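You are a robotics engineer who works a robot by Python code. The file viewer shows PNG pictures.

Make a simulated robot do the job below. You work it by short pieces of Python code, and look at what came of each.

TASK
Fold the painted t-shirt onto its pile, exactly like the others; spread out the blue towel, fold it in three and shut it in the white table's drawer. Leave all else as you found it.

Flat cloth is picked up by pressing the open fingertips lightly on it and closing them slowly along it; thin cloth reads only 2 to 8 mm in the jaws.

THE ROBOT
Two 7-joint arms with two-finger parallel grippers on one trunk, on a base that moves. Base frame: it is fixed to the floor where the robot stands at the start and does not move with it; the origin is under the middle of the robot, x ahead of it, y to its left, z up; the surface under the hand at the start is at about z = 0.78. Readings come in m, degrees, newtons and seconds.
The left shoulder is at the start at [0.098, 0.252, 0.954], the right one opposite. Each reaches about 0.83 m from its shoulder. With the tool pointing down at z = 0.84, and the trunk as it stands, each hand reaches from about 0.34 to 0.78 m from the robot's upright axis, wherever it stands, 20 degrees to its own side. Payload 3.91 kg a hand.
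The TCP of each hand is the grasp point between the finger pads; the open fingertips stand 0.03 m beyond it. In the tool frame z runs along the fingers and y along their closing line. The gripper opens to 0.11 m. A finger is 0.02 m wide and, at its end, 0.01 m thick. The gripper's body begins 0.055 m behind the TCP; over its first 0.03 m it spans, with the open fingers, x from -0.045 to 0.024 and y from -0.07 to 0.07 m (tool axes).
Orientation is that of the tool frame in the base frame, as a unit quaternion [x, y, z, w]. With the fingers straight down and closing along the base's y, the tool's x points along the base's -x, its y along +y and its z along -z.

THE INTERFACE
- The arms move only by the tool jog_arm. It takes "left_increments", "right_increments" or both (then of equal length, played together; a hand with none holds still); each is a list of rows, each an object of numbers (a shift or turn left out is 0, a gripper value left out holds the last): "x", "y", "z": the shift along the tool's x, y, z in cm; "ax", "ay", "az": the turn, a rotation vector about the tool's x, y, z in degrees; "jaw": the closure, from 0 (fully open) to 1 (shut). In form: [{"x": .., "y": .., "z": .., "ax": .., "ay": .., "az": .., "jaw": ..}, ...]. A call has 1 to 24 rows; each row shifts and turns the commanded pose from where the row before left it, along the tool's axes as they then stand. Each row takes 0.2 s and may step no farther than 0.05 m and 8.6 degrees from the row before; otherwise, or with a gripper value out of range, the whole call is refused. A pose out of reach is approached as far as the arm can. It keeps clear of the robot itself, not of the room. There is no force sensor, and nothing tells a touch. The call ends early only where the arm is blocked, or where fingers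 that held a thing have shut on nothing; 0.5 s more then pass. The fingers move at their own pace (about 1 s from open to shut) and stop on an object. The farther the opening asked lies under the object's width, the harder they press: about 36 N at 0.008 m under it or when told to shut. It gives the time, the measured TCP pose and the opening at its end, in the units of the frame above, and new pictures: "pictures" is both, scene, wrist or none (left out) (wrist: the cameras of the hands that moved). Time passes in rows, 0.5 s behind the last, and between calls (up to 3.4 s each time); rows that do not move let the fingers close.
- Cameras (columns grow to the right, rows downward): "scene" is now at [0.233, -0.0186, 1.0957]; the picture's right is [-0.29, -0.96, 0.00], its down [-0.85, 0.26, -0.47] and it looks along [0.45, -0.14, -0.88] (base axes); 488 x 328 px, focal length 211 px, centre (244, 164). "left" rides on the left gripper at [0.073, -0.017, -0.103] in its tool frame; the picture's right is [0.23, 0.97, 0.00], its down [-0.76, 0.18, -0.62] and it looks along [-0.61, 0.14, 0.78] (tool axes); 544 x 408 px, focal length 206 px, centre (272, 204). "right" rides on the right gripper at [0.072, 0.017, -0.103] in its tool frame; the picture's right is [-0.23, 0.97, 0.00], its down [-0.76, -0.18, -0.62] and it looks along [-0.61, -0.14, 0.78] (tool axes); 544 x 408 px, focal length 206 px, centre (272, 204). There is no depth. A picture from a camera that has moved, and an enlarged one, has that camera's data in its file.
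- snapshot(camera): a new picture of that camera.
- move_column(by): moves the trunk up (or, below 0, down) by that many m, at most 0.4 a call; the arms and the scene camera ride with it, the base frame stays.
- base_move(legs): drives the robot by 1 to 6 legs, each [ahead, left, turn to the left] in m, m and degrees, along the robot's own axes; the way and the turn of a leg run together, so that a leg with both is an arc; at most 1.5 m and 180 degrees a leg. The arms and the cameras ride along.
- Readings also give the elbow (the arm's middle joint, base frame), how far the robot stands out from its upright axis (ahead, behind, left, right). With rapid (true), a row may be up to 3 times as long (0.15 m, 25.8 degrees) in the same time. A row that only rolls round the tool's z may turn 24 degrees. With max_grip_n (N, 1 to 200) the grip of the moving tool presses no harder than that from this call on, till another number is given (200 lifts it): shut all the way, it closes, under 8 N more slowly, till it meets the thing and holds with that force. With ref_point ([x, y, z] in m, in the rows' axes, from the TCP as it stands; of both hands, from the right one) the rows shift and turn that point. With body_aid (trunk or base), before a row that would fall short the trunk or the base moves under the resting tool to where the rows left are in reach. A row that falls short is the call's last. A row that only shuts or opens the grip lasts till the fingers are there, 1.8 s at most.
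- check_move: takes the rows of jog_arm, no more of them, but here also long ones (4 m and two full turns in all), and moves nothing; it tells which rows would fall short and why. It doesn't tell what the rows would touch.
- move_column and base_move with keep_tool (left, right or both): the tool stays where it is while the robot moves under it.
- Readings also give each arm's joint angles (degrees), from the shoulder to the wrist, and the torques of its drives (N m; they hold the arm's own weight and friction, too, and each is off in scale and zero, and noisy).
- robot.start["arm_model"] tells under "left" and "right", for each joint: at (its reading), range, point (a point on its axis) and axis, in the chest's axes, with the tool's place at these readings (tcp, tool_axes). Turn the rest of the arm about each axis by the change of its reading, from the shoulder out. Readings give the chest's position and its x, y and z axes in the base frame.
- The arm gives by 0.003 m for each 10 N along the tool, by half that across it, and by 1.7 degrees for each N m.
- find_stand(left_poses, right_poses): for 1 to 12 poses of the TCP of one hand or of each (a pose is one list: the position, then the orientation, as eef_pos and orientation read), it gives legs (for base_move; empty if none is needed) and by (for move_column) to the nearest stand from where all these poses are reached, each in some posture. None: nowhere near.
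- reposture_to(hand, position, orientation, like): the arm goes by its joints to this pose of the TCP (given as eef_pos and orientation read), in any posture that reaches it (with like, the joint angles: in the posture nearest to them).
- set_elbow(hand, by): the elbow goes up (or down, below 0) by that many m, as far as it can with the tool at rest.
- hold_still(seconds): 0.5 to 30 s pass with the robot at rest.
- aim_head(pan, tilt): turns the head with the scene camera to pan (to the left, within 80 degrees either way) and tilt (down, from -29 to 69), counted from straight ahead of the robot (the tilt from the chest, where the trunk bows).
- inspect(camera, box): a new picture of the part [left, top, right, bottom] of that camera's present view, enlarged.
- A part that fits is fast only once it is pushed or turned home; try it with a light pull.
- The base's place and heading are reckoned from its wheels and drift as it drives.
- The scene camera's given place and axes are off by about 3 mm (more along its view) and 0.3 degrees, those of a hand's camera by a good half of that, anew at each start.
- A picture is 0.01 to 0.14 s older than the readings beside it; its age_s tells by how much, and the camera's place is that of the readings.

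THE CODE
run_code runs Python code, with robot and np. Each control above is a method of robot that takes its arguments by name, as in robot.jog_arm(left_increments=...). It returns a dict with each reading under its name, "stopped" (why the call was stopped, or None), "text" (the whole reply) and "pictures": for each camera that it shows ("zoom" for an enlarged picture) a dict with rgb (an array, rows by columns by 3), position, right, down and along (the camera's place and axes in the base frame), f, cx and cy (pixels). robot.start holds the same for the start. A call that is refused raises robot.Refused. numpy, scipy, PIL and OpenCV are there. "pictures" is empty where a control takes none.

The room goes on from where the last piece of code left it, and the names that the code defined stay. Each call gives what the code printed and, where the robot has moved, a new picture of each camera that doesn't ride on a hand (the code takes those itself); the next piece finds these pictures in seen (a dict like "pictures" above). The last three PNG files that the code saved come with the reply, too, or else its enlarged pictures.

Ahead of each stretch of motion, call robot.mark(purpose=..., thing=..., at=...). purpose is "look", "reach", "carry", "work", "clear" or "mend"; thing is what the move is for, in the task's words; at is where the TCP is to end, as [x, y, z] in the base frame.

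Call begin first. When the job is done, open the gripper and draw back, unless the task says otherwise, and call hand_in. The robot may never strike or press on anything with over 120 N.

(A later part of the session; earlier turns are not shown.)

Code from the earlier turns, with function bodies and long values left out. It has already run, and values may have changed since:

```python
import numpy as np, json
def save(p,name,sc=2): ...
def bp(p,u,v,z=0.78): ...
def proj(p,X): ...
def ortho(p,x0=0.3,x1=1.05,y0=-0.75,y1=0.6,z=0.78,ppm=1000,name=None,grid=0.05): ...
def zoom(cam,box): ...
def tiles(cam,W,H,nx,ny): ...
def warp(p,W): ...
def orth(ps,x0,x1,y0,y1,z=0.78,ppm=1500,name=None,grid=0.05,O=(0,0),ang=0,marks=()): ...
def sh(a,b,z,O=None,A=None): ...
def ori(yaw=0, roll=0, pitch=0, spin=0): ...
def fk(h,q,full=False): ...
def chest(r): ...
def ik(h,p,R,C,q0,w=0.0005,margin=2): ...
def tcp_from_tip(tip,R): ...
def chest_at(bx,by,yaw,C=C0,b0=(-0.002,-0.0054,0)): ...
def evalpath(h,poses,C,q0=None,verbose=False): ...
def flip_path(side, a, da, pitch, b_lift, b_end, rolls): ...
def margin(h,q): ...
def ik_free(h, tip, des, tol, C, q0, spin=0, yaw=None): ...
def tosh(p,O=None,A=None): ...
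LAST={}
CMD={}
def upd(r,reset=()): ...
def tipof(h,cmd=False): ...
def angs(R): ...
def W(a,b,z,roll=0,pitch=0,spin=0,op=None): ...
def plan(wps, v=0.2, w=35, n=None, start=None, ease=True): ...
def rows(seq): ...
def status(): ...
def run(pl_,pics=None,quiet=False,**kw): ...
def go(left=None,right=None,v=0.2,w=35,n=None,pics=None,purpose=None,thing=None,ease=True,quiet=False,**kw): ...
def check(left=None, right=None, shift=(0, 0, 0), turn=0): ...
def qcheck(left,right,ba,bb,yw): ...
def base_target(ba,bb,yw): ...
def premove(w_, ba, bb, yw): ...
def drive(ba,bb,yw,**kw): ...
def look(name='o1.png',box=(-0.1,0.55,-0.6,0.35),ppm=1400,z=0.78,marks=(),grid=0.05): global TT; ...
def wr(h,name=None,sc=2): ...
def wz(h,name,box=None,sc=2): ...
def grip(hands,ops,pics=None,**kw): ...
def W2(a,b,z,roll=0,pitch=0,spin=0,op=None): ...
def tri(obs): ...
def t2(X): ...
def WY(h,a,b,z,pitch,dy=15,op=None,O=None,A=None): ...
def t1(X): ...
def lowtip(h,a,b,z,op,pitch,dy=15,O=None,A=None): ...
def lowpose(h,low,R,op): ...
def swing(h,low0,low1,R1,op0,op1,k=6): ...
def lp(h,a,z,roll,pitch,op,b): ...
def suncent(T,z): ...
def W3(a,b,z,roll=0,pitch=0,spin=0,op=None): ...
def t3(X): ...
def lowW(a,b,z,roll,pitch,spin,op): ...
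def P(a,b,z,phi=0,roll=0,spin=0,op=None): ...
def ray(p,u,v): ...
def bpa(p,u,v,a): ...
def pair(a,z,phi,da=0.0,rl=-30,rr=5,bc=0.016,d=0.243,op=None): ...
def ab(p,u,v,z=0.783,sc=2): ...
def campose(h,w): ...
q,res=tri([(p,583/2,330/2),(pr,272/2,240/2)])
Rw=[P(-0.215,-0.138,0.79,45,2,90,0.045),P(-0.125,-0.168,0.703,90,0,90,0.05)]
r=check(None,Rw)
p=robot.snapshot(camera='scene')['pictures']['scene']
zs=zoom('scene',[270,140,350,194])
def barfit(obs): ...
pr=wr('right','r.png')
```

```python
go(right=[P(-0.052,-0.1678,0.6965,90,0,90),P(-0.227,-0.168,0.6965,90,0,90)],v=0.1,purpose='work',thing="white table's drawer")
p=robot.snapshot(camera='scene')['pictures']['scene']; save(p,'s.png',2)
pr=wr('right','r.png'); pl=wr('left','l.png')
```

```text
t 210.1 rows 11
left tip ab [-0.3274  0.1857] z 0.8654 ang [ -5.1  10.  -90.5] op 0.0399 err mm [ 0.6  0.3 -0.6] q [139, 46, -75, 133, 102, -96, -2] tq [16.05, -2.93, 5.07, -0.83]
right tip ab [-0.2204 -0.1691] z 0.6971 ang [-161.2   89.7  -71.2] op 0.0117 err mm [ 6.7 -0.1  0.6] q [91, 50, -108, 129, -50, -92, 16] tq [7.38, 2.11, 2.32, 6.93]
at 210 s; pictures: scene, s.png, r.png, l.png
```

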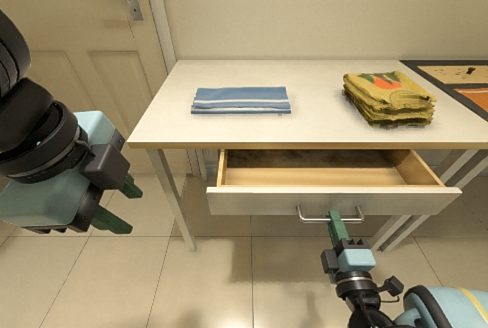

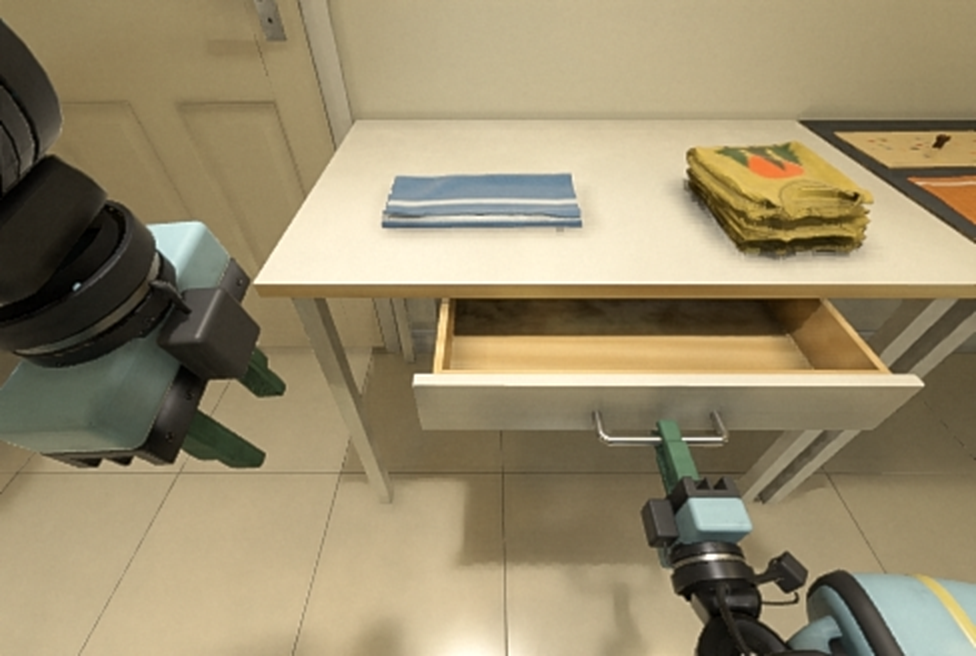

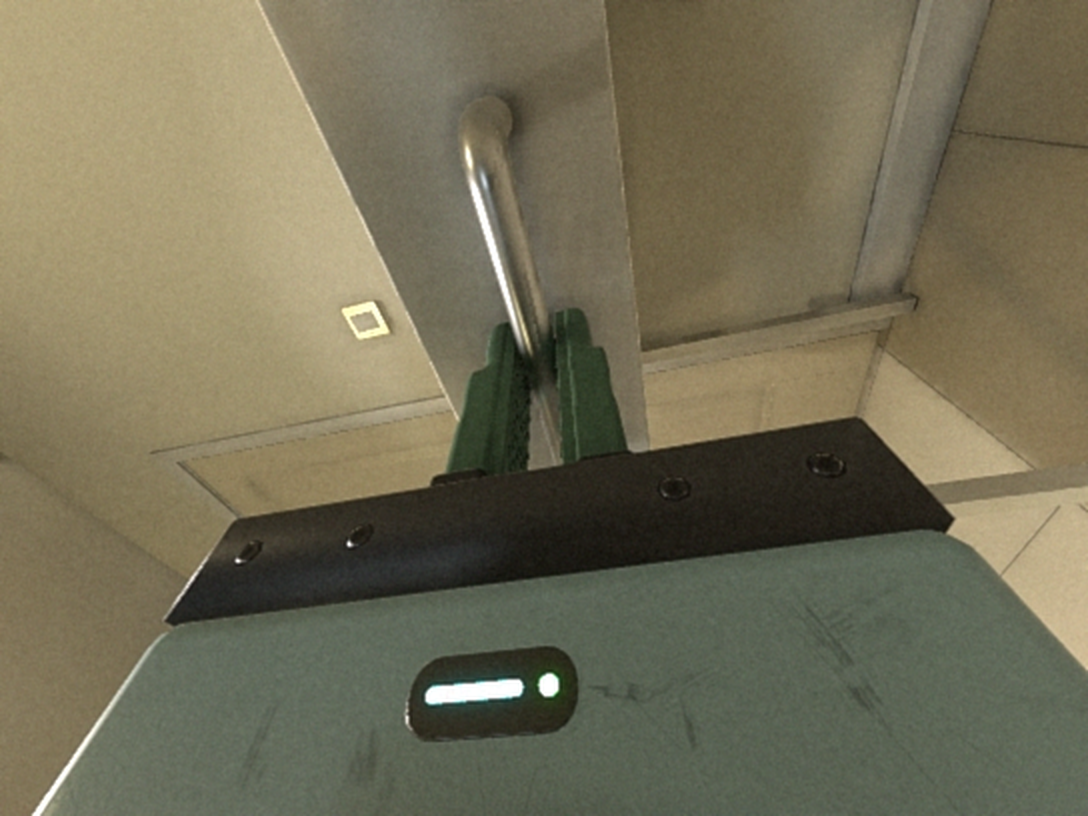

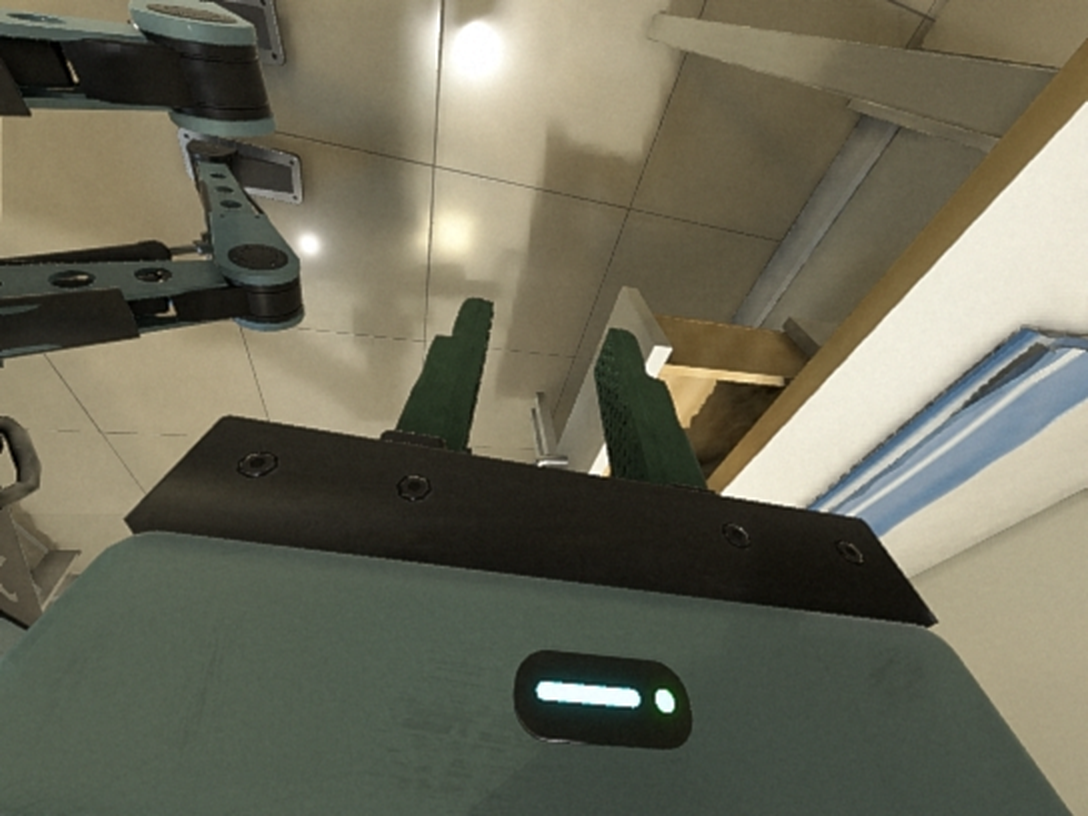

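```python
for a in(-0.262,-0.297,-0.332):
    go(right=[P(a,-0.168,0.6968,90,0,90)],n=2,ease=False,purpose='work',thing="white table's drawer",quiet=True)
    t,_=tipof('right'); lag=tosh(t)[0]-a; print(a,tosh(t).round(4),t[2].round(4),'lag',lag.round(4),LAST['right_grip_width'],np.round(LAST['right_joint angles']))
    if lag>0.0105: break
p=robot.snapshot(camera='scene')['pictures']['scene']; save(p,'s.png',2)
pr=wr('right','r.png'); pl=wr('left','l.png')
```

```text
-0.262 [-0.2555 -0.1693] 0.6972 lag 0.0065 0.0117 [  88.   50. -110.  133.  -54.  -96.   14.]
-0.297 [-0.2908 -0.1694] 0.6974 lag 0.0062 0.0117 [  84.   51. -112.  137.  -60. -100.   12.]
-0.332 [-0.3259 -0.1699] 0.6972 lag 0.0061 0.0117 [  75.   52. -110.  139.  -68. -100.    8.]
at 213 s; pictures: scene, s.png, r.png, l.png
```

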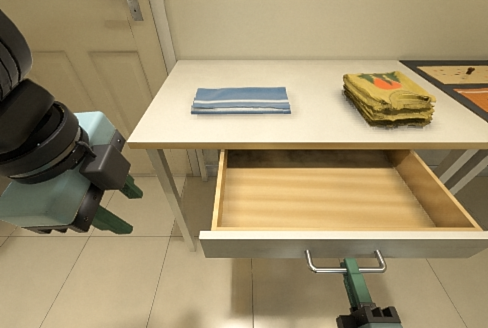

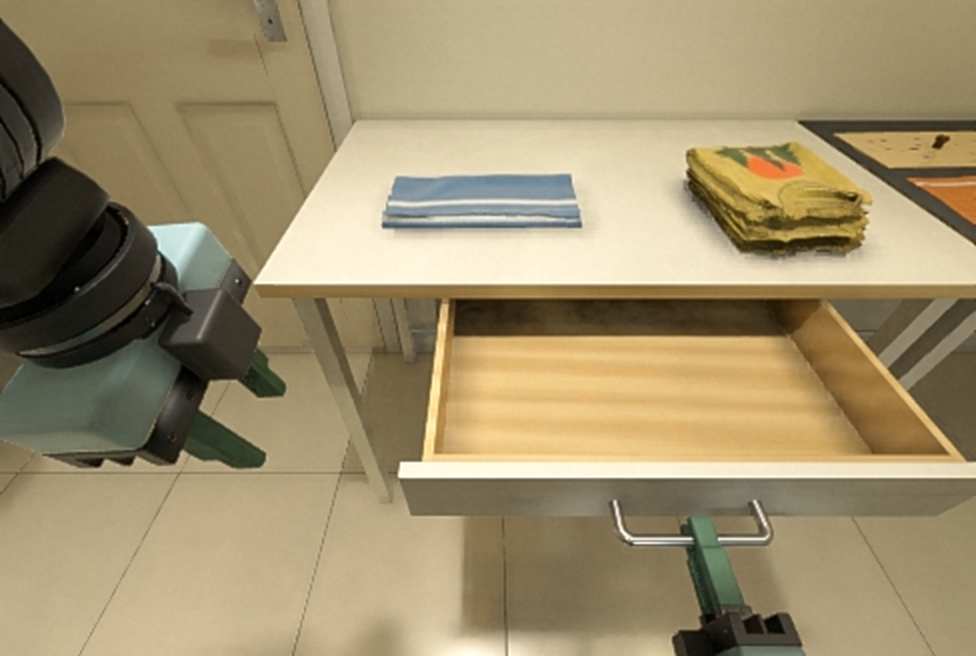

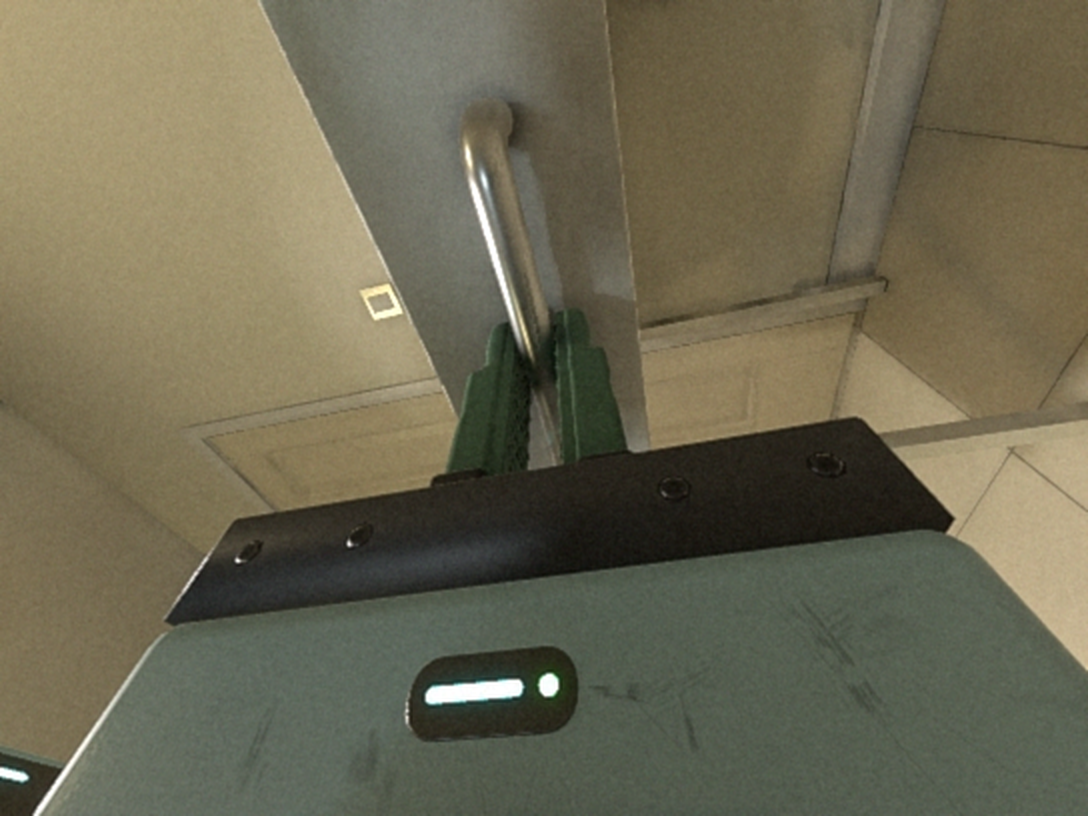

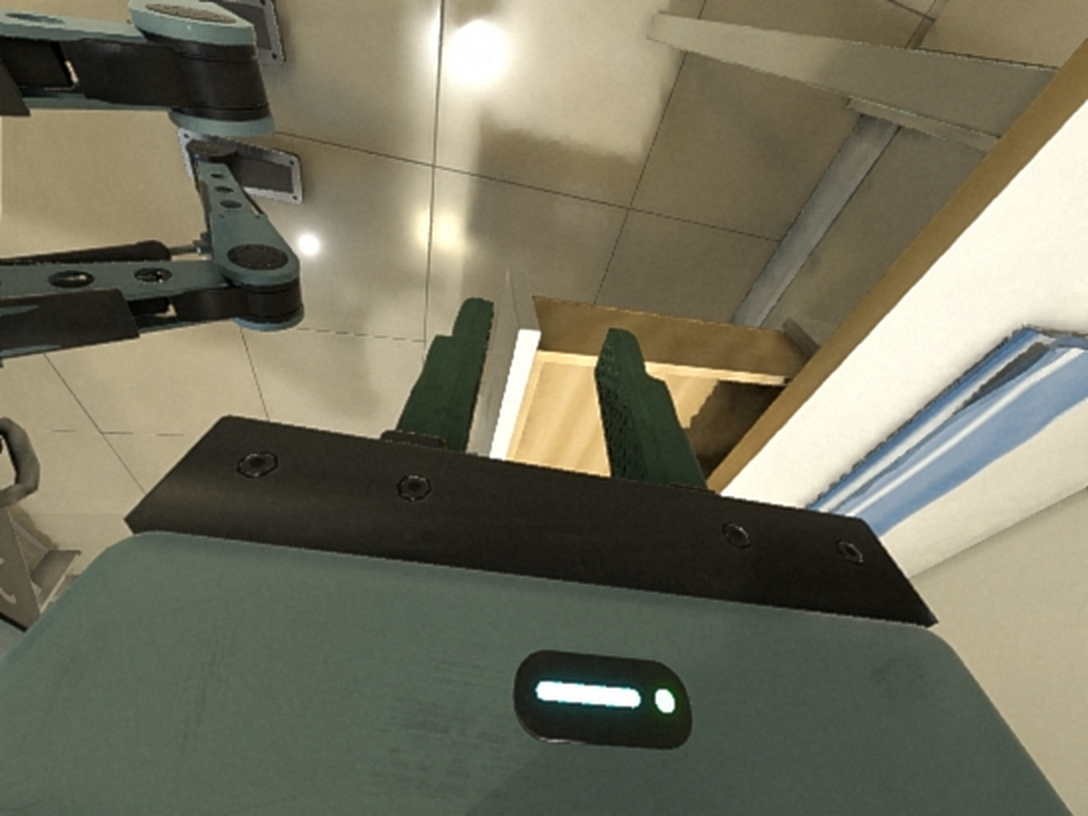

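```python
for nm,s_,l_ in(('panel top outer left',(398,477),(520,331)),('panel top inner left',(401,463),(541,331)),('panel bottom left',(411,516),(511,270)),('side top outer front',(423,461),(537,351))):
    q,res=tri([(p,s_[0]/2,s_[1]/2),(pl,l_[0]/2,l_[1]/2)]); print(nm,tosh(q).round(4),q[2].round(4),res)
z1=zoom('scene',[360,135,488,245]); save(z1,'z1.png',2)
z2=zoom('scene',[185,140,320,250]); save(z2,'z2.png',2)
z3=zoom('left',[235,125,415,260]); save(z3,'z3.png',2)
```

```text
panel top outer left [-0.3097  0.1126] 0.7548 [0.0003 0.0003]
panel top inner left [-0.2945  0.1126] 0.7518 [0.0004 0.0004]
panel bottom left [-0.3084  0.1122] 0.6651 [0.0015 0.0015]
side top outer front [-0.2918  0.0929] 0.7491 [0.0004 0.0004]
at 213 s; pictures: z1.png, z2.png, z3.png
```

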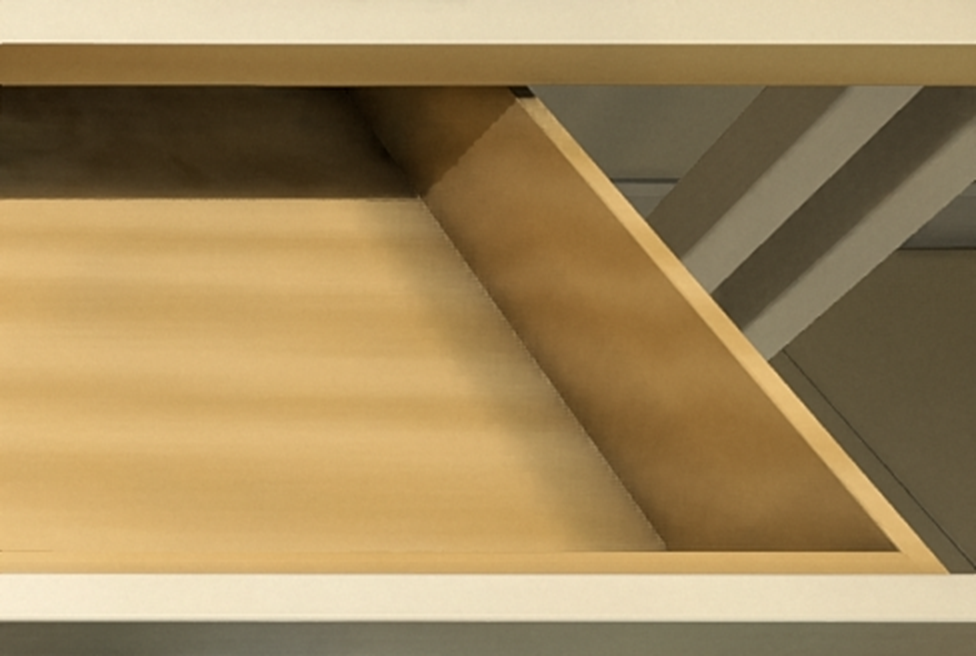

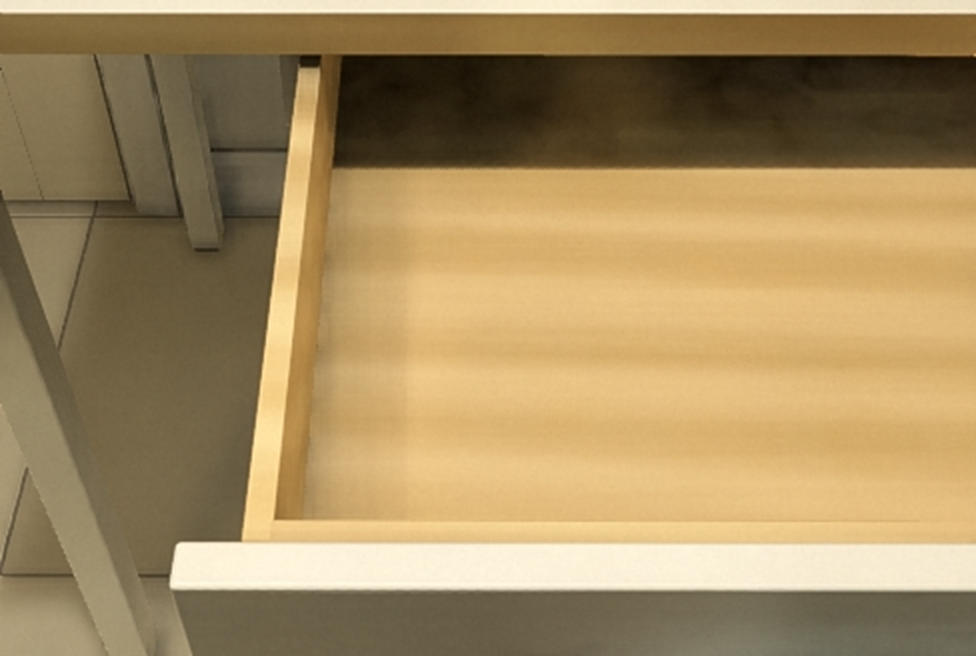

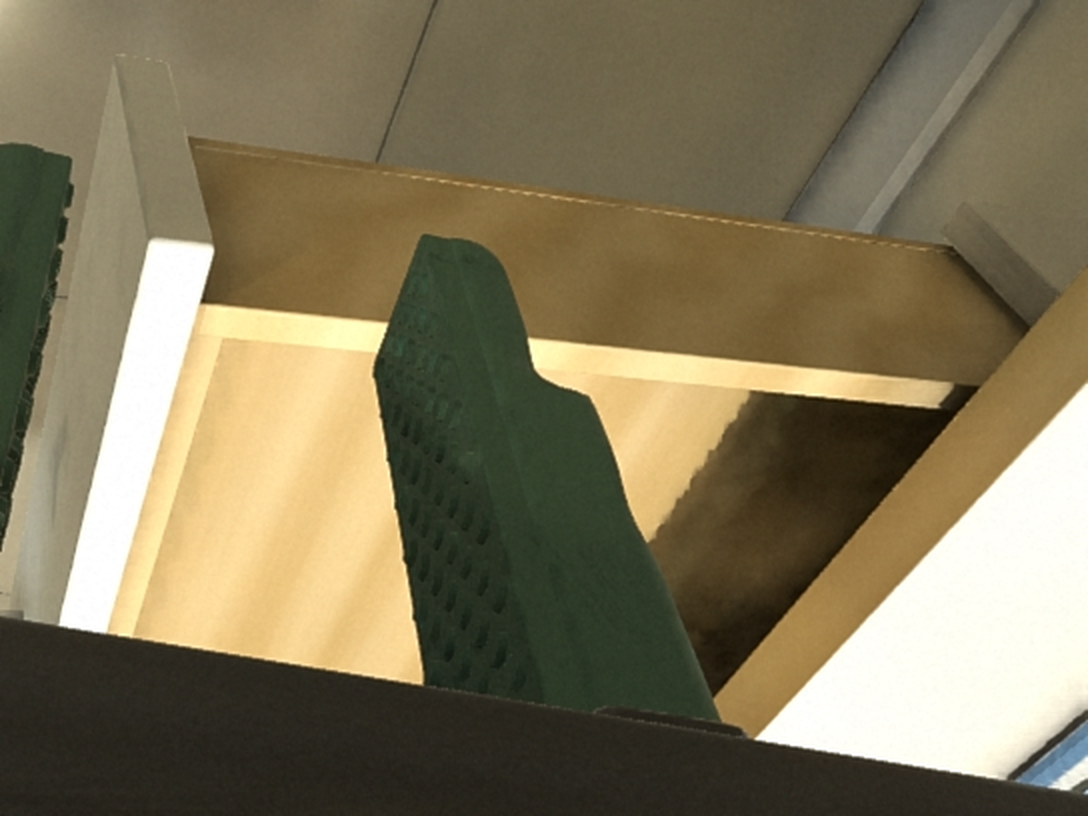

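```python
def bpb(p_,u,v,b):
    o,d=ray(p_,u,v); n=sh(0,1,0)-sh(0,0,0); t=(sh(0,b,0)-o)@n/(d@n); q=o+t*d; return np.r_[tosh(q),q[2]].round(4)
for zt in(0.743,0.748):
    r1=ab(z1,900,551,zt); r2=ab(z1,520,98,zt); l1=ab(z2,274,520,zt); l2=ab(z2,320,68,zt)
    print(zt,'right inner',r1,r2,'left inner',l1,l2,'floor',bpb(z1,666/2,548/2,r1[1]),bpb(z1,420/2,198/2,r2[1]))
print(tri([(z2,274/2,520/2),(z3,221/2,338/2)]))
print('floor from shadow line',barfit([(z2,400/2,168/2),(z3,700/2,470/2)]))
```

```text
0.743 right inner [-0.278 -0.416] [-0.057 -0.415] left inner [-0.281  0.085] [-0.06   0.086] floor [-0.2354 -0.416   0.6667] [-0.0446 -0.415   0.6656]
0.748 right inner [-0.28 -0.41] [-0.062 -0.409] left inner [-0.284  0.084] [-0.066  0.085] floor [-0.2387 -0.41    0.6728] [-0.0505 -0.409   0.6718]
(array([0.17063466, 0.11055402, 0.74953343]), array([0.0003, 0.0003]))
floor from shadow line [-0.1437  0.7652]
at 213 s; pictures: none, as the robot has not moved
```

```python
Rw=[P(-0.328,-0.169,0.697,90,0,90,0.04),P(-0.368,-0.174,0.699,90,8,90,0.046),P(-0.385,-0.215,0.745,70,48,90),P(-0.345,-0.25,0.83,32,43,90),P(-0.21,-0.19,0.855,16,22,90),P(-0.005,-0.07,0.84,12,7,90,0.05)]
tl,Rl=tipof('left',True)
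Lw=[(tl,Rl,0.04),(tl,Rl,0.04),P(-0.31,0.184,0.866,10,-5,-90),P(-0.26,0.178,0.864,10,-5,-90),P(-0.17,0.168,0.858,11,-5,-90),P(-0.008,0.146,0.84,12,-5,-90,0.05)]
C=chest(LAST)
o=evalpath('right',[(tcp_from_tip(t,R),R) for t,R,_ in Rw],C,np.array(LAST['right_joint angles']),True)
r=check(Lw,Rw)
```

```text
right [ 0.134 -0.15   0.697] [  75.   52. -110.  140.  -67. -100.    8.] 0.0 0.0 [ 0.03 -0.47  0.77]
right [ 0.096 -0.165  0.699] [  82.   56. -127.  142.  -76.  -99.   14.] 0.0023 0.6 [ 0.03 -0.48  0.8 ]
right [ 0.098 -0.224  0.752] [  42.  106.  -63.  142. -117.  -36.   93.] 0.0084 2.3 [-0.08 -0.56  1.02]
right [ 0.15  -0.25   0.849] [  36.  145.  -35.  142. -129.  -34.  170.] 0.0052 2.2 [-0.07 -0.44  1.22]
right [ 0.277 -0.162  0.882] [ 10. 135.  28. 117. -49.  41. 124.] 0.0 0.0 [ 0.04 -0.45  1.16]
right [ 0.464 -0.007  0.869] [-44. 145.  90.  84. -90.  67. 140.] 0.0621 15.5 [ 0.17 -0.37  1.  ]
right hand would fall short: row 3, 4, 5, 6 (row 3: joint 4 at its end (1 is at the shoulder); short by 0.075 m and 42.0 degrees; another posture of the arm reaches the last pose; with body_aid the robot looks for a place from which the rows are in reach)
at 213 s; pictures: scene
```

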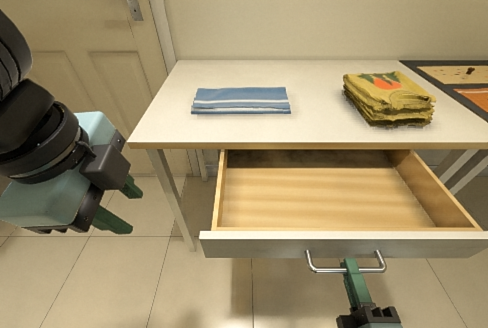

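```python
Rw=[P(-0.328,-0.169,0.697,90,0,90,0.04),P(-0.368,-0.155,0.699,91,0,90,0.046),P(-0.36,-0.11,0.785,108,-5,90),P(-0.27,-0.075,0.885,106,-8,90),P(-0.15,-0.065,0.885,68,-2,90),P(-0.005,-0.064,0.84,14,7,90,0.05)]
o=evalpath('right',[(tcp_from_tip(t,R),R) for t,R,_ in Rw],C,np.array(LAST['right_joint angles']),True)
r=check(Lw,Rw)
```

```text
right [ 0.134 -0.15   0.697] [  75.   52. -110.  140.  -67. -100.    8.] 0.0 0.0 [ 0.03 -0.47  0.77]
right [ 0.092 -0.142  0.698] [  70.   48. -113.  141.  -76. -105.    3.] 0.0 0.0 [ 0.02 -0.45  0.74]
right [ 0.095 -0.093  0.776] [  71.   35. -106.  139.  -89. -110.  -13.] 0.0 0.0 [ 0.04 -0.38  0.71]
right [ 0.179 -0.045  0.877] [  85.   24.  -87.  141.  -63. -109.  -25.] 0.0 0.0 [ 0.11 -0.32  0.74]
right [ 0.298 -0.021  0.896] [  90.   16.  -50.  129.   -4. -108.  -39.] 0.0 0.0 [ 0.14 -0.27  0.77]
right [ 0.462 -0.001  0.869] [ 115.   -2.  -26.   52.   30. -108.  -65.] 0.0 0.0 [ 0.19 -0.17  0.9 ]
every row is in reach
at 213 s; pictures: scene
```

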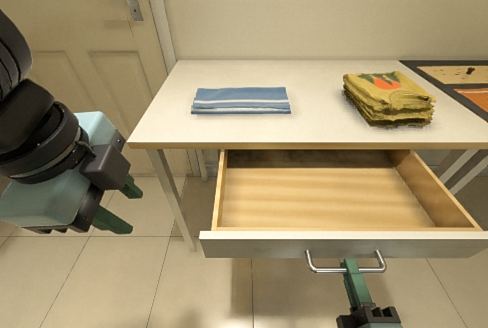

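```python
print(LAST['chest position'],LAST['chest axes'])
Rw=[P(-0.328,-0.169,0.697,90,0,90,0.036),P(-0.372,-0.158,0.698,90,0,90,0.046)]
r=check(None,Rw)
if 'every row' in r['text']:
    go(right=Rw,v=0.1,purpose='clear',thing="white table's drawer")
    robot.mark(purpose='reach',thing='blue towel',at=[round(float(x),3) for x in CMD['right'][0]+[0,0,0.14]])
    r=robot.move_column(by=0.14); upd(r,('left','right')); print(r['text']); status()
p=robot.snapshot(camera='scene')['pictures']['scene']; save(p,'s.png',2)
```

```text
[-0.1871, 0.0042, 0.9678] [[0.7773, 0.1158, -0.6183], [-0.1471, 0.9891, 0.0003], [0.6116, 0.0907, 0.7859]]
every row is in reach
t 214.4 rows 6
left tip ab [-0.328   0.1855] z 0.8657 ang [ -5.2  10.  -90.5] op 0.0399 err mm [ 0.   0.  -0.3] q [139, 46, -75, 133, 102, -96, -2] tq [16.18, -2.29, 5.62, -0.7]
right tip ab [-0.3717 -0.1581] z 0.6976 ang [-20.8  89.9  68.9] op 0.0449 err mm [ 0.3 -0.1 -0.4] q [63, 50, -106, 141, -77, -100, 2] tq [4.78, 2.8, 1.47, 5.46]
time: 216.7
left_eef_pos: [0.1082, 0.2069, 1.0345]
left_orientation: [0.653, 0.751, 0.038, 0.091]
left_grip_width: 0.0399
left_joint angles: [115.2, 40.2, -56.8, 128.0, 95.2, -110.2, -4.3]
left_joint torques: [16.95, -0.95, 5.64, -0.07, -0.32, -0.02, 0.01]
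left_elbow: [0.006, 0.4849, 1.0799]
right_eef_pos: [0.0889, -0.1454, 0.8371]
right_orientation: [0.535, -0.465, 0.461, -0.534]
right_grip_width: 0.0449
right_joint angles: [16.1, 45.9, -57.7, 141.4, -78.8, -68.9, -4.6]
right_joint torques: [1.58, 3.38, 0.9, 6.53, -0.56, -0.04, -0.12]
right_elbow: [-0.1731, -0.4719, 0.843]
trunk travel left (down, up): [-0.354, 0.16]
robot x, y, heading: [-0.2715, -0.0072, 8.5]
stands out: [0.45, 0.3, 0.52, 0.55]
chest position: [-0.2137, 0.0004, 1.0992]
chest axes: [[0.852, 0.1267, -0.508], [-0.147, 0.9891, 0.0], [0.5024, 0.0747, 0.8614]]
head pan, tilt: [0.1, 45.0]
left tip ab [-0.3281  0.1854] z 1.0051 ang [ -5.1  10.1 -90.5] op 0.0399 err mm [0. 0. 0.] q [115, 40, -57, 128, 95, -110, -4] tq [16.95, -0.95, 5.64, -0.07]
right tip ab [-0.372 -0.158] z 0.8370 ang [ 25.5  89.7 115.3] op 0.0449 err mm [0. 0. 0.] q [16, 46, -58, 141, -79, -69, -5] tq [1.58, 3.38, 0.9, 6.53]
at 217 s; pictures: scene, s.png
```

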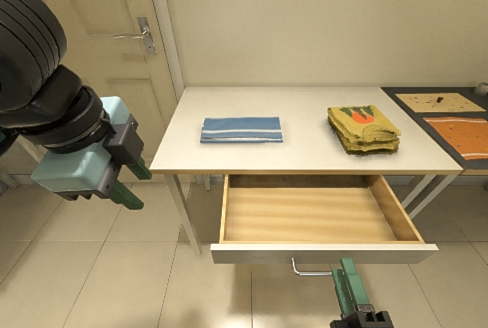

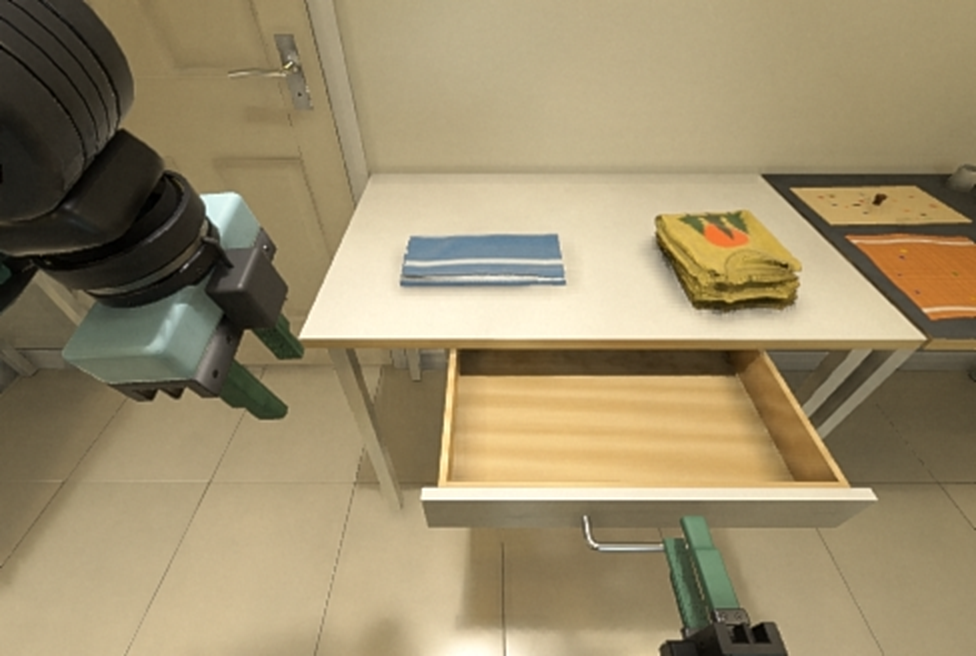

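```python
Rw=[P(-0.25,-0.125,0.868,82,0,90),P(-0.125,-0.085,0.872,45,4,90),P(-0.04,-0.064,0.845,14,6,90,0.05)]
Lw=[P(-0.25,0.175,0.97,10,-5,-90),P(-0.125,0.158,0.895,11,-5,-90),P(-0.044,0.150,0.845,12,-5,-90,0.05)]
r=check(Lw,Rw)
print(qcheck([P(0.072,0.148,0.785,12,-4,-90),P(0.088,0.148,0.785,12,-4,-90)],[P(0.076,-0.064,0.785,12,4,90),P(0.092,-0.064,0.785,12,4,90)],-0.635,0.03,0))
if 'every row' in r['text']:
    go(left=Lw,right=Rw,v=0.2,w=40,purpose='reach',thing='blue towel')
print(LAST['right_elbow'],LAST['left_elbow'])
o=look('o1.png',box=(-0.08,0.35,-0.2,0.3),ppm=2000,z=0.79)
```

```text
every row is in reach
every row is in reach
t 220.4 rows 13
left tip ab [-0.0427  0.1502] z 0.8462 ang [ -5.1  12.  -91.1] op 0.05 err mm [1.3 0.4 1.2] q [112, 16, -79, 58, 74, -81, -50] tq [24.75, -1.32, 6.39, 3.28]
right tip ab [-0.0392 -0.0646] z 0.8470 ang [ 6.  14.1 91.3] op 0.0508 err mm [ 0.8 -0.5  2. ] q [93, 1, -31, 59, 29, -99, -62] tq [19.81, -0.83, 2.28, 5.22]
[0.1431, -0.1929, 0.9572] [0.0789, 0.363, 1.0489]
at 220 s; pictures: scene, o1.png
```

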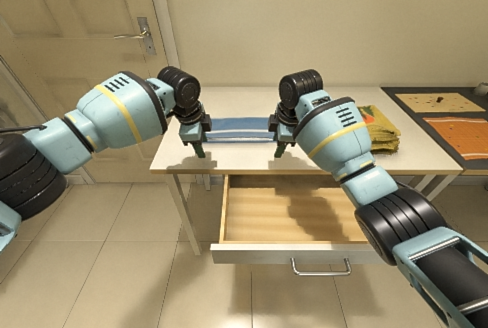

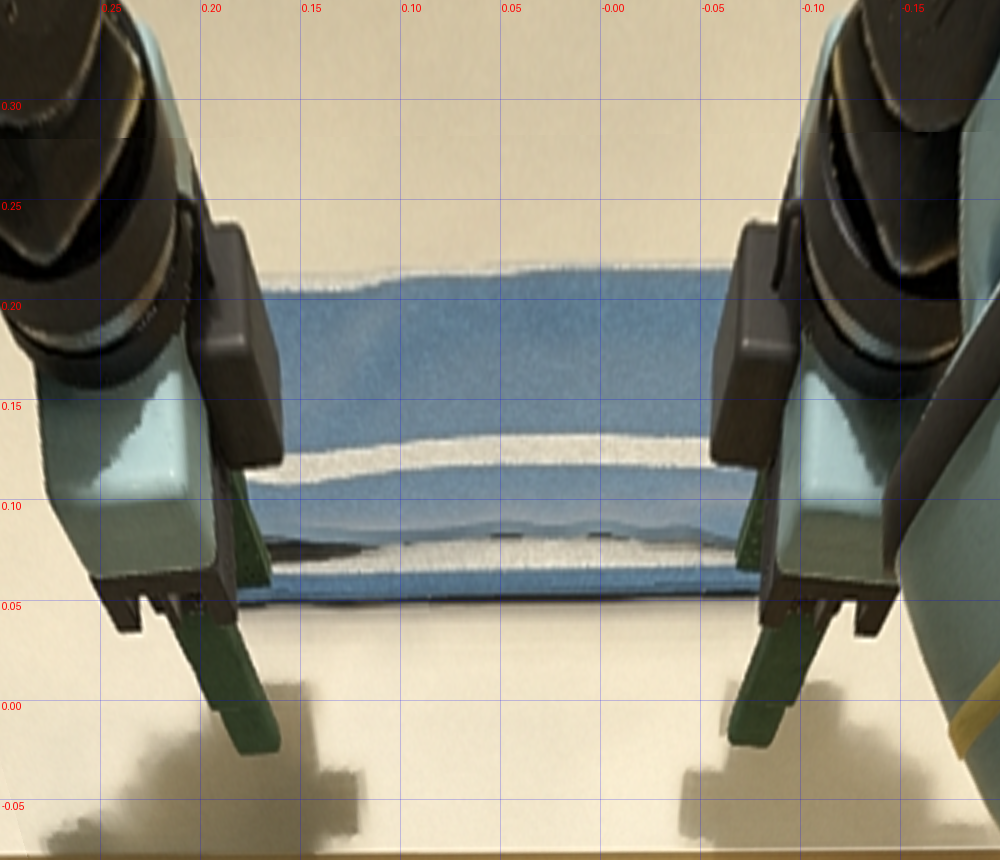

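```python
robot.mark(purpose='reach',thing='blue towel',at=[round(float(x),3) for x in sh(0.062,0.15,0.875)])
r=drive(-0.635,0.029,0.4)
Lw=[P(0.071,0.150,0.808,12,-4,-90,0.05)]; Rw=[P(0.075,-0.064,0.808,12,4,90,0.05)]
r=check(Lw,Rw)
if 'every row' in r['text']:
    go(left=Lw,right=Rw,v=0.1,purpose='reach',thing='blue towel')
print(LAST['right_elbow'],LAST['left_elbow'])
pl=wz('left','l.png',[150,70,400,255]); pr=wz('right','r.png',[150,70,400,255])
```

```text
leg [ 0.104 -0.001 -0.03 ] None [-0.1647, 0.0054, 8.7] [-0.632  0.027] [0.74, 0.3, 0.39, 0.32]
left tip ab [0.0644 0.1504] z 0.8449 ang [ -5.   11.9 -91. ] op 0.05 err mm [0. 0. 0.] q [112, 16, -79, 58, 74, -81, -50] tq [24.43, -1.11, 5.87, 3.0]
right tip ab [ 0.068  -0.0643] z 0.8464 ang [ 6.  14.1 91.5] op 0.0508 err mm [0. 0. 0.] q [93, 1, -31, 59, 29, -99, -62] tq [20.68, -0.98, 2.13, 5.13]
every row is in reach
t 223.0 rows 3
left tip ab [0.0709 0.1494] z 0.8086 ang [ -4.1  11.9 -91.1] op 0.05 err mm [-0.  -0.6  0.6] q [110, 14, -80, 53, 72, -78, -52] tq [24.42, -1.09, 5.46, 3.8]
right tip ab [ 0.0743 -0.064 ] z 0.8090 ang [ 4.  11.9 90.7] op 0.0508 err mm [-0.7 -0.1  1. ] q [93, -1, -32, 50, 28, -94, -64] tq [20.18, -0.82, 1.82, 5.6]
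[0.2481, -0.1661, 0.9599] [0.187, 0.3628, 1.0321]
at 223 s; pictures: scene, l.png, r.png
```

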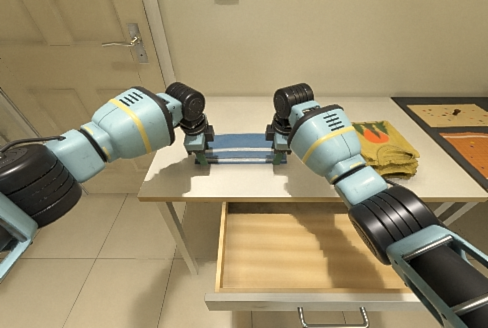

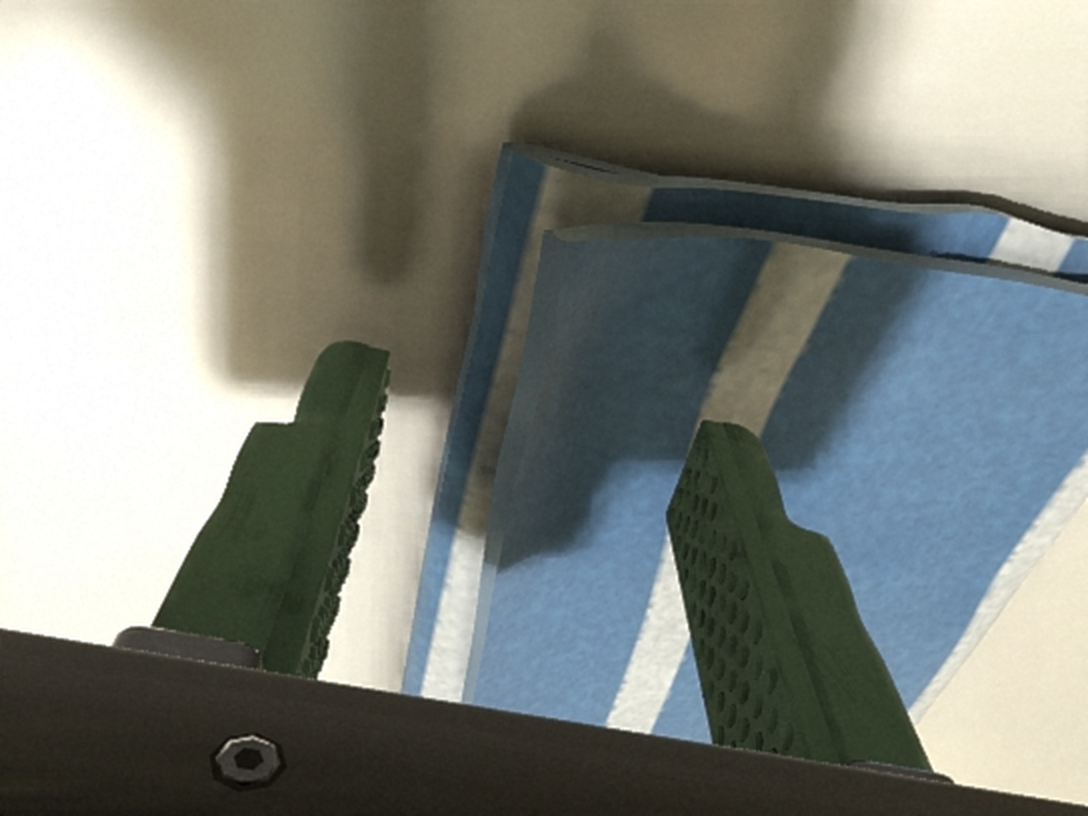

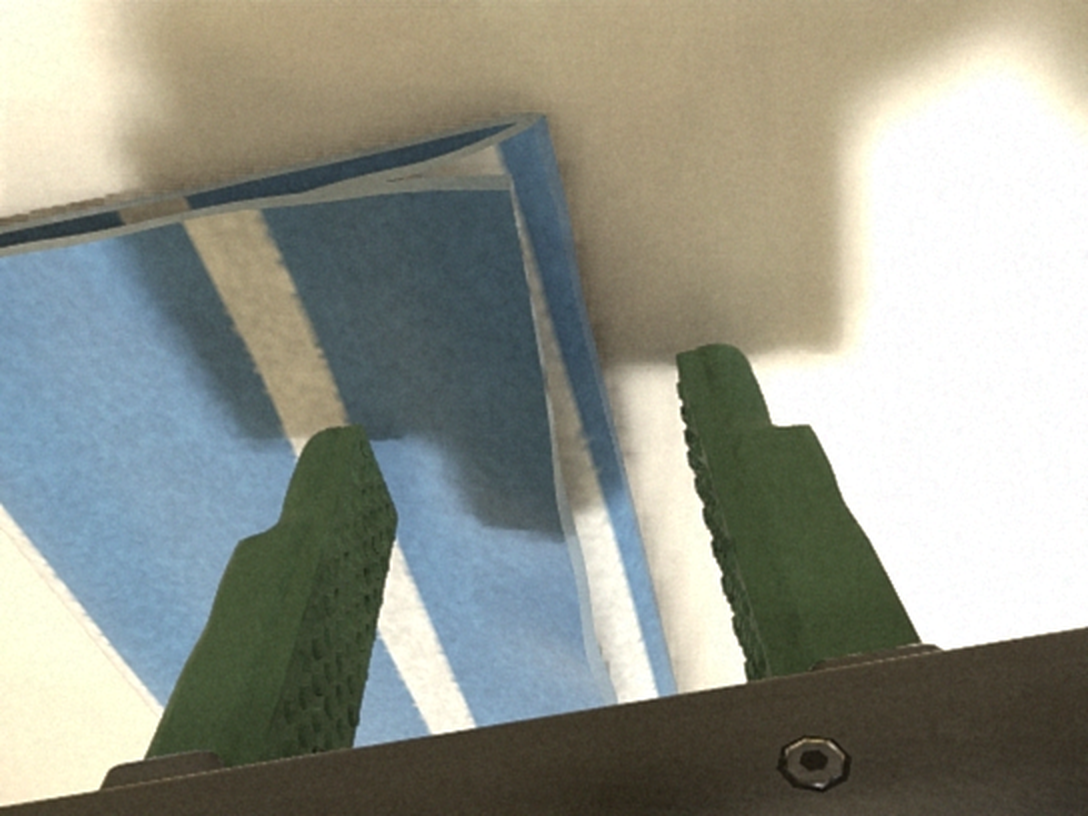

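```python
print('L fold',ab(pl,503,147,0.787),ab(pl,453,420,0.787),'flap',ab(pl,545,233,0.798),ab(pl,505,470,0.798),'stripe',ab(pl,730,420,0.793))
print('R fold',ab(pr,545,117,0.787),ab(pr,605,400,0.787),'flap',ab(pr,511,185,0.796),ab(pr,550,420,0.796),'stripe',ab(pr,315,420,0.793))
```

```text
L fold [0.062 0.187] [0.063 0.137] flap [0.069 0.179] [0.072 0.134] stripe [0.116 0.146]
R fold [ 0.066 -0.106] [ 0.065 -0.056] flap [ 0.071 -0.101] [ 0.074 -0.059] stripe [ 0.122 -0.062]
at 223 s; pictures: none, as the robot has not moved
```

```python
go(left=[P(0.082,0.148,0.7845,10,-3,-90,0.05)],right=[P(0.085,-0.064,0.7845,10,3,90,0.05)],n=3,ease=False,purpose='reach',thing='blue towel')
pl=wz('left','l.png',[150,70,400,255]); pr=wz('right','r.png',[150,70,400,255])
```

```text
t 224.1 rows 3
left tip ab [0.0822 0.1473] z 0.7860 ang [ -3.1  10.3 -90.6] op 0.05 err mm [ 0.2 -0.7  1.5] q [109, 8, -80, 42, 72, -77, -57] tq [24.45, -1.14, 4.29, 2.95]
right tip ab [ 0.0847 -0.0639] z 0.7857 ang [ 2.8 10.2 90.7] op 0.0507 err mm [-0.3  0.   1.2] q [97, -4, -33, 38, 28, -89, -67] tq [20.35, -0.66, 1.69, 5.3]
at 224 s; pictures: scene, l.png, r.png
```

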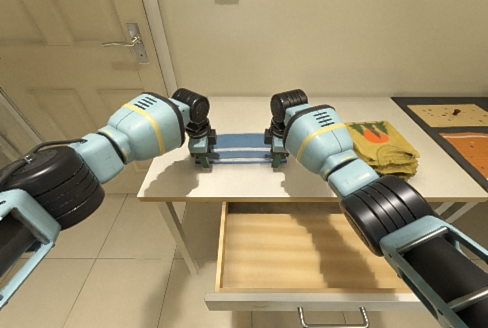

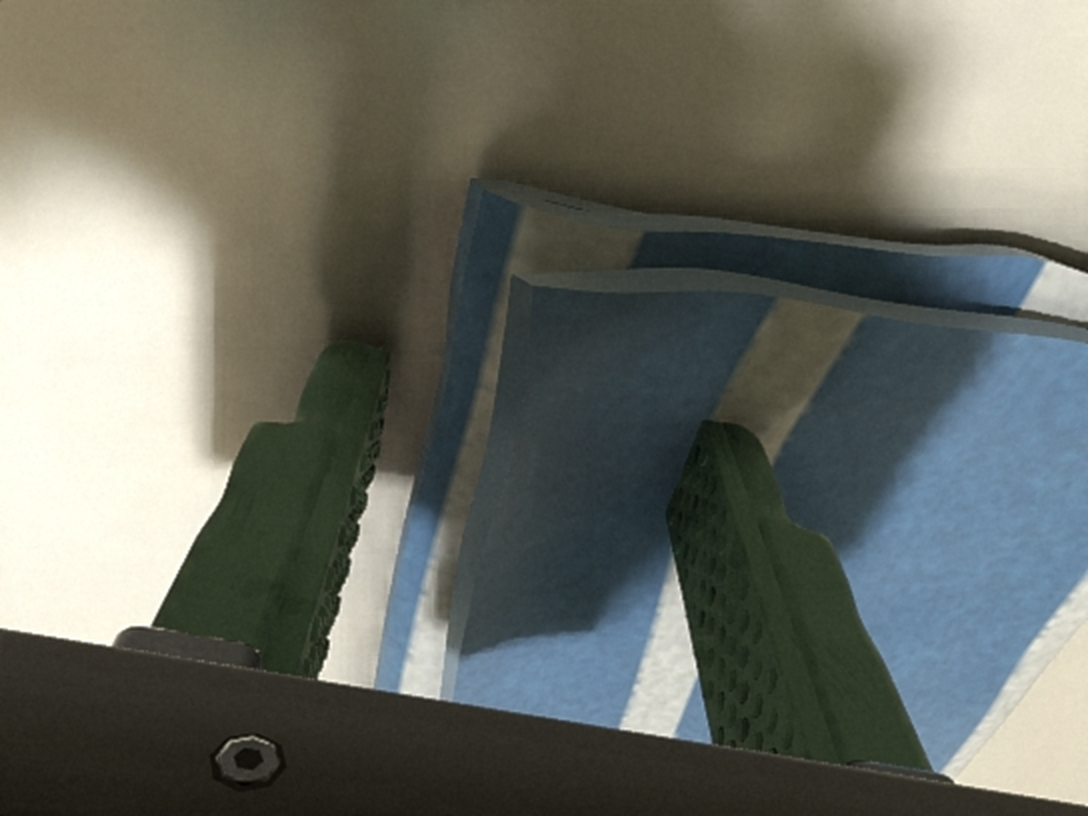

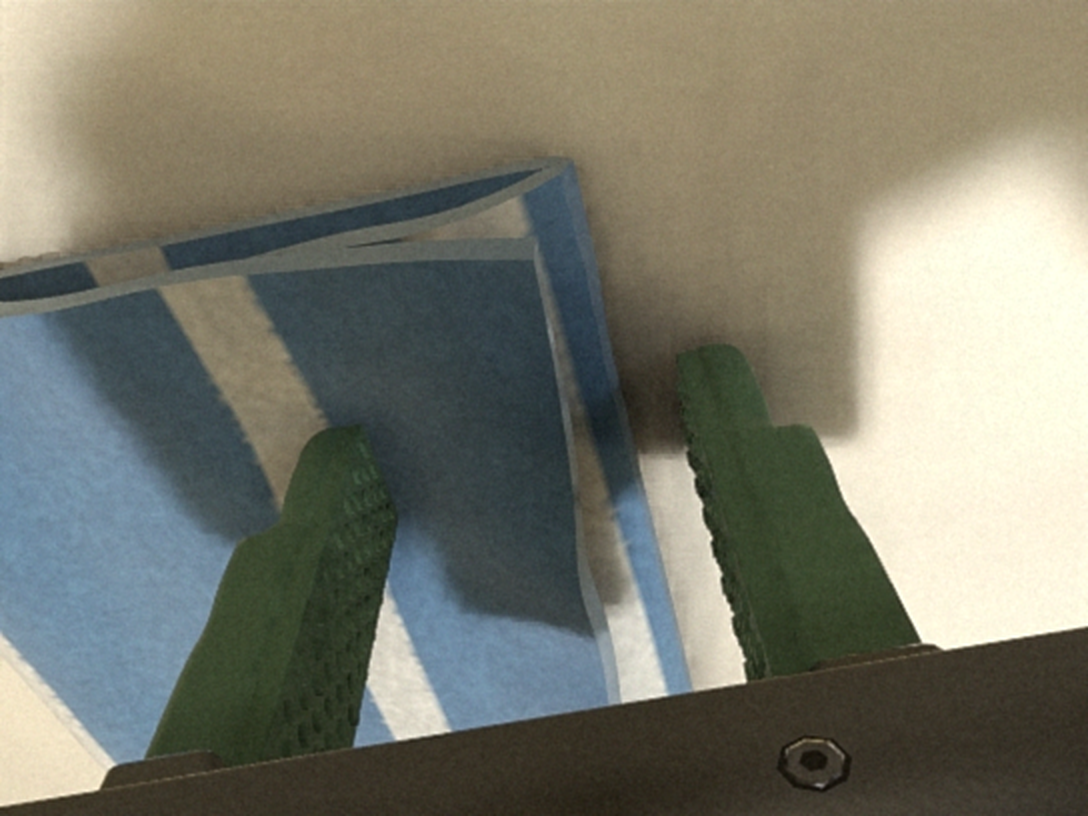

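```python
Lw=[P(0.098,0.148,0.7825,14,-3,-90,0.016),P(0.099,0.148,0.7825,14,-3,-90,0.0)]
Rw=[P(0.101,-0.064,0.7825,14,3,90,0.016),P(0.102,-0.064,0.7825,14,3,90,0.0)]
r=check(Lw,Rw)
if 'every row' in r['text']:
    go(left=Lw,right=Rw,n=9,ease=False,purpose='reach',thing='blue towel')
pl=wz('left','l.png',[150,70,400,255]); pr=wz('right','r.png',[150,70,400,255])
```

```text
every row is in reach
t 231.3 rows 9
left tip ab [0.0987 0.1464] z 0.7874 ang [ -3.4  14.5 -91.1] op 0.007 err mm [-0.1 -1.7  4.9] q [108, 7, -80, 40, 71, -73, -58] tq [21.55, -0.19, 2.53, 2.84]
right tip ab [ 0.1012 -0.0631] z 0.7861 ang [ 3.4 14.3 90.9] op 0.0083 err mm [-0.9  0.8  3.6] q [97, -4, -33, 36, 27, -84, -68] tq [19.01, 0.02, 1.05, 3.98]
at 231 s; pictures: scene, l.png, r.png
```

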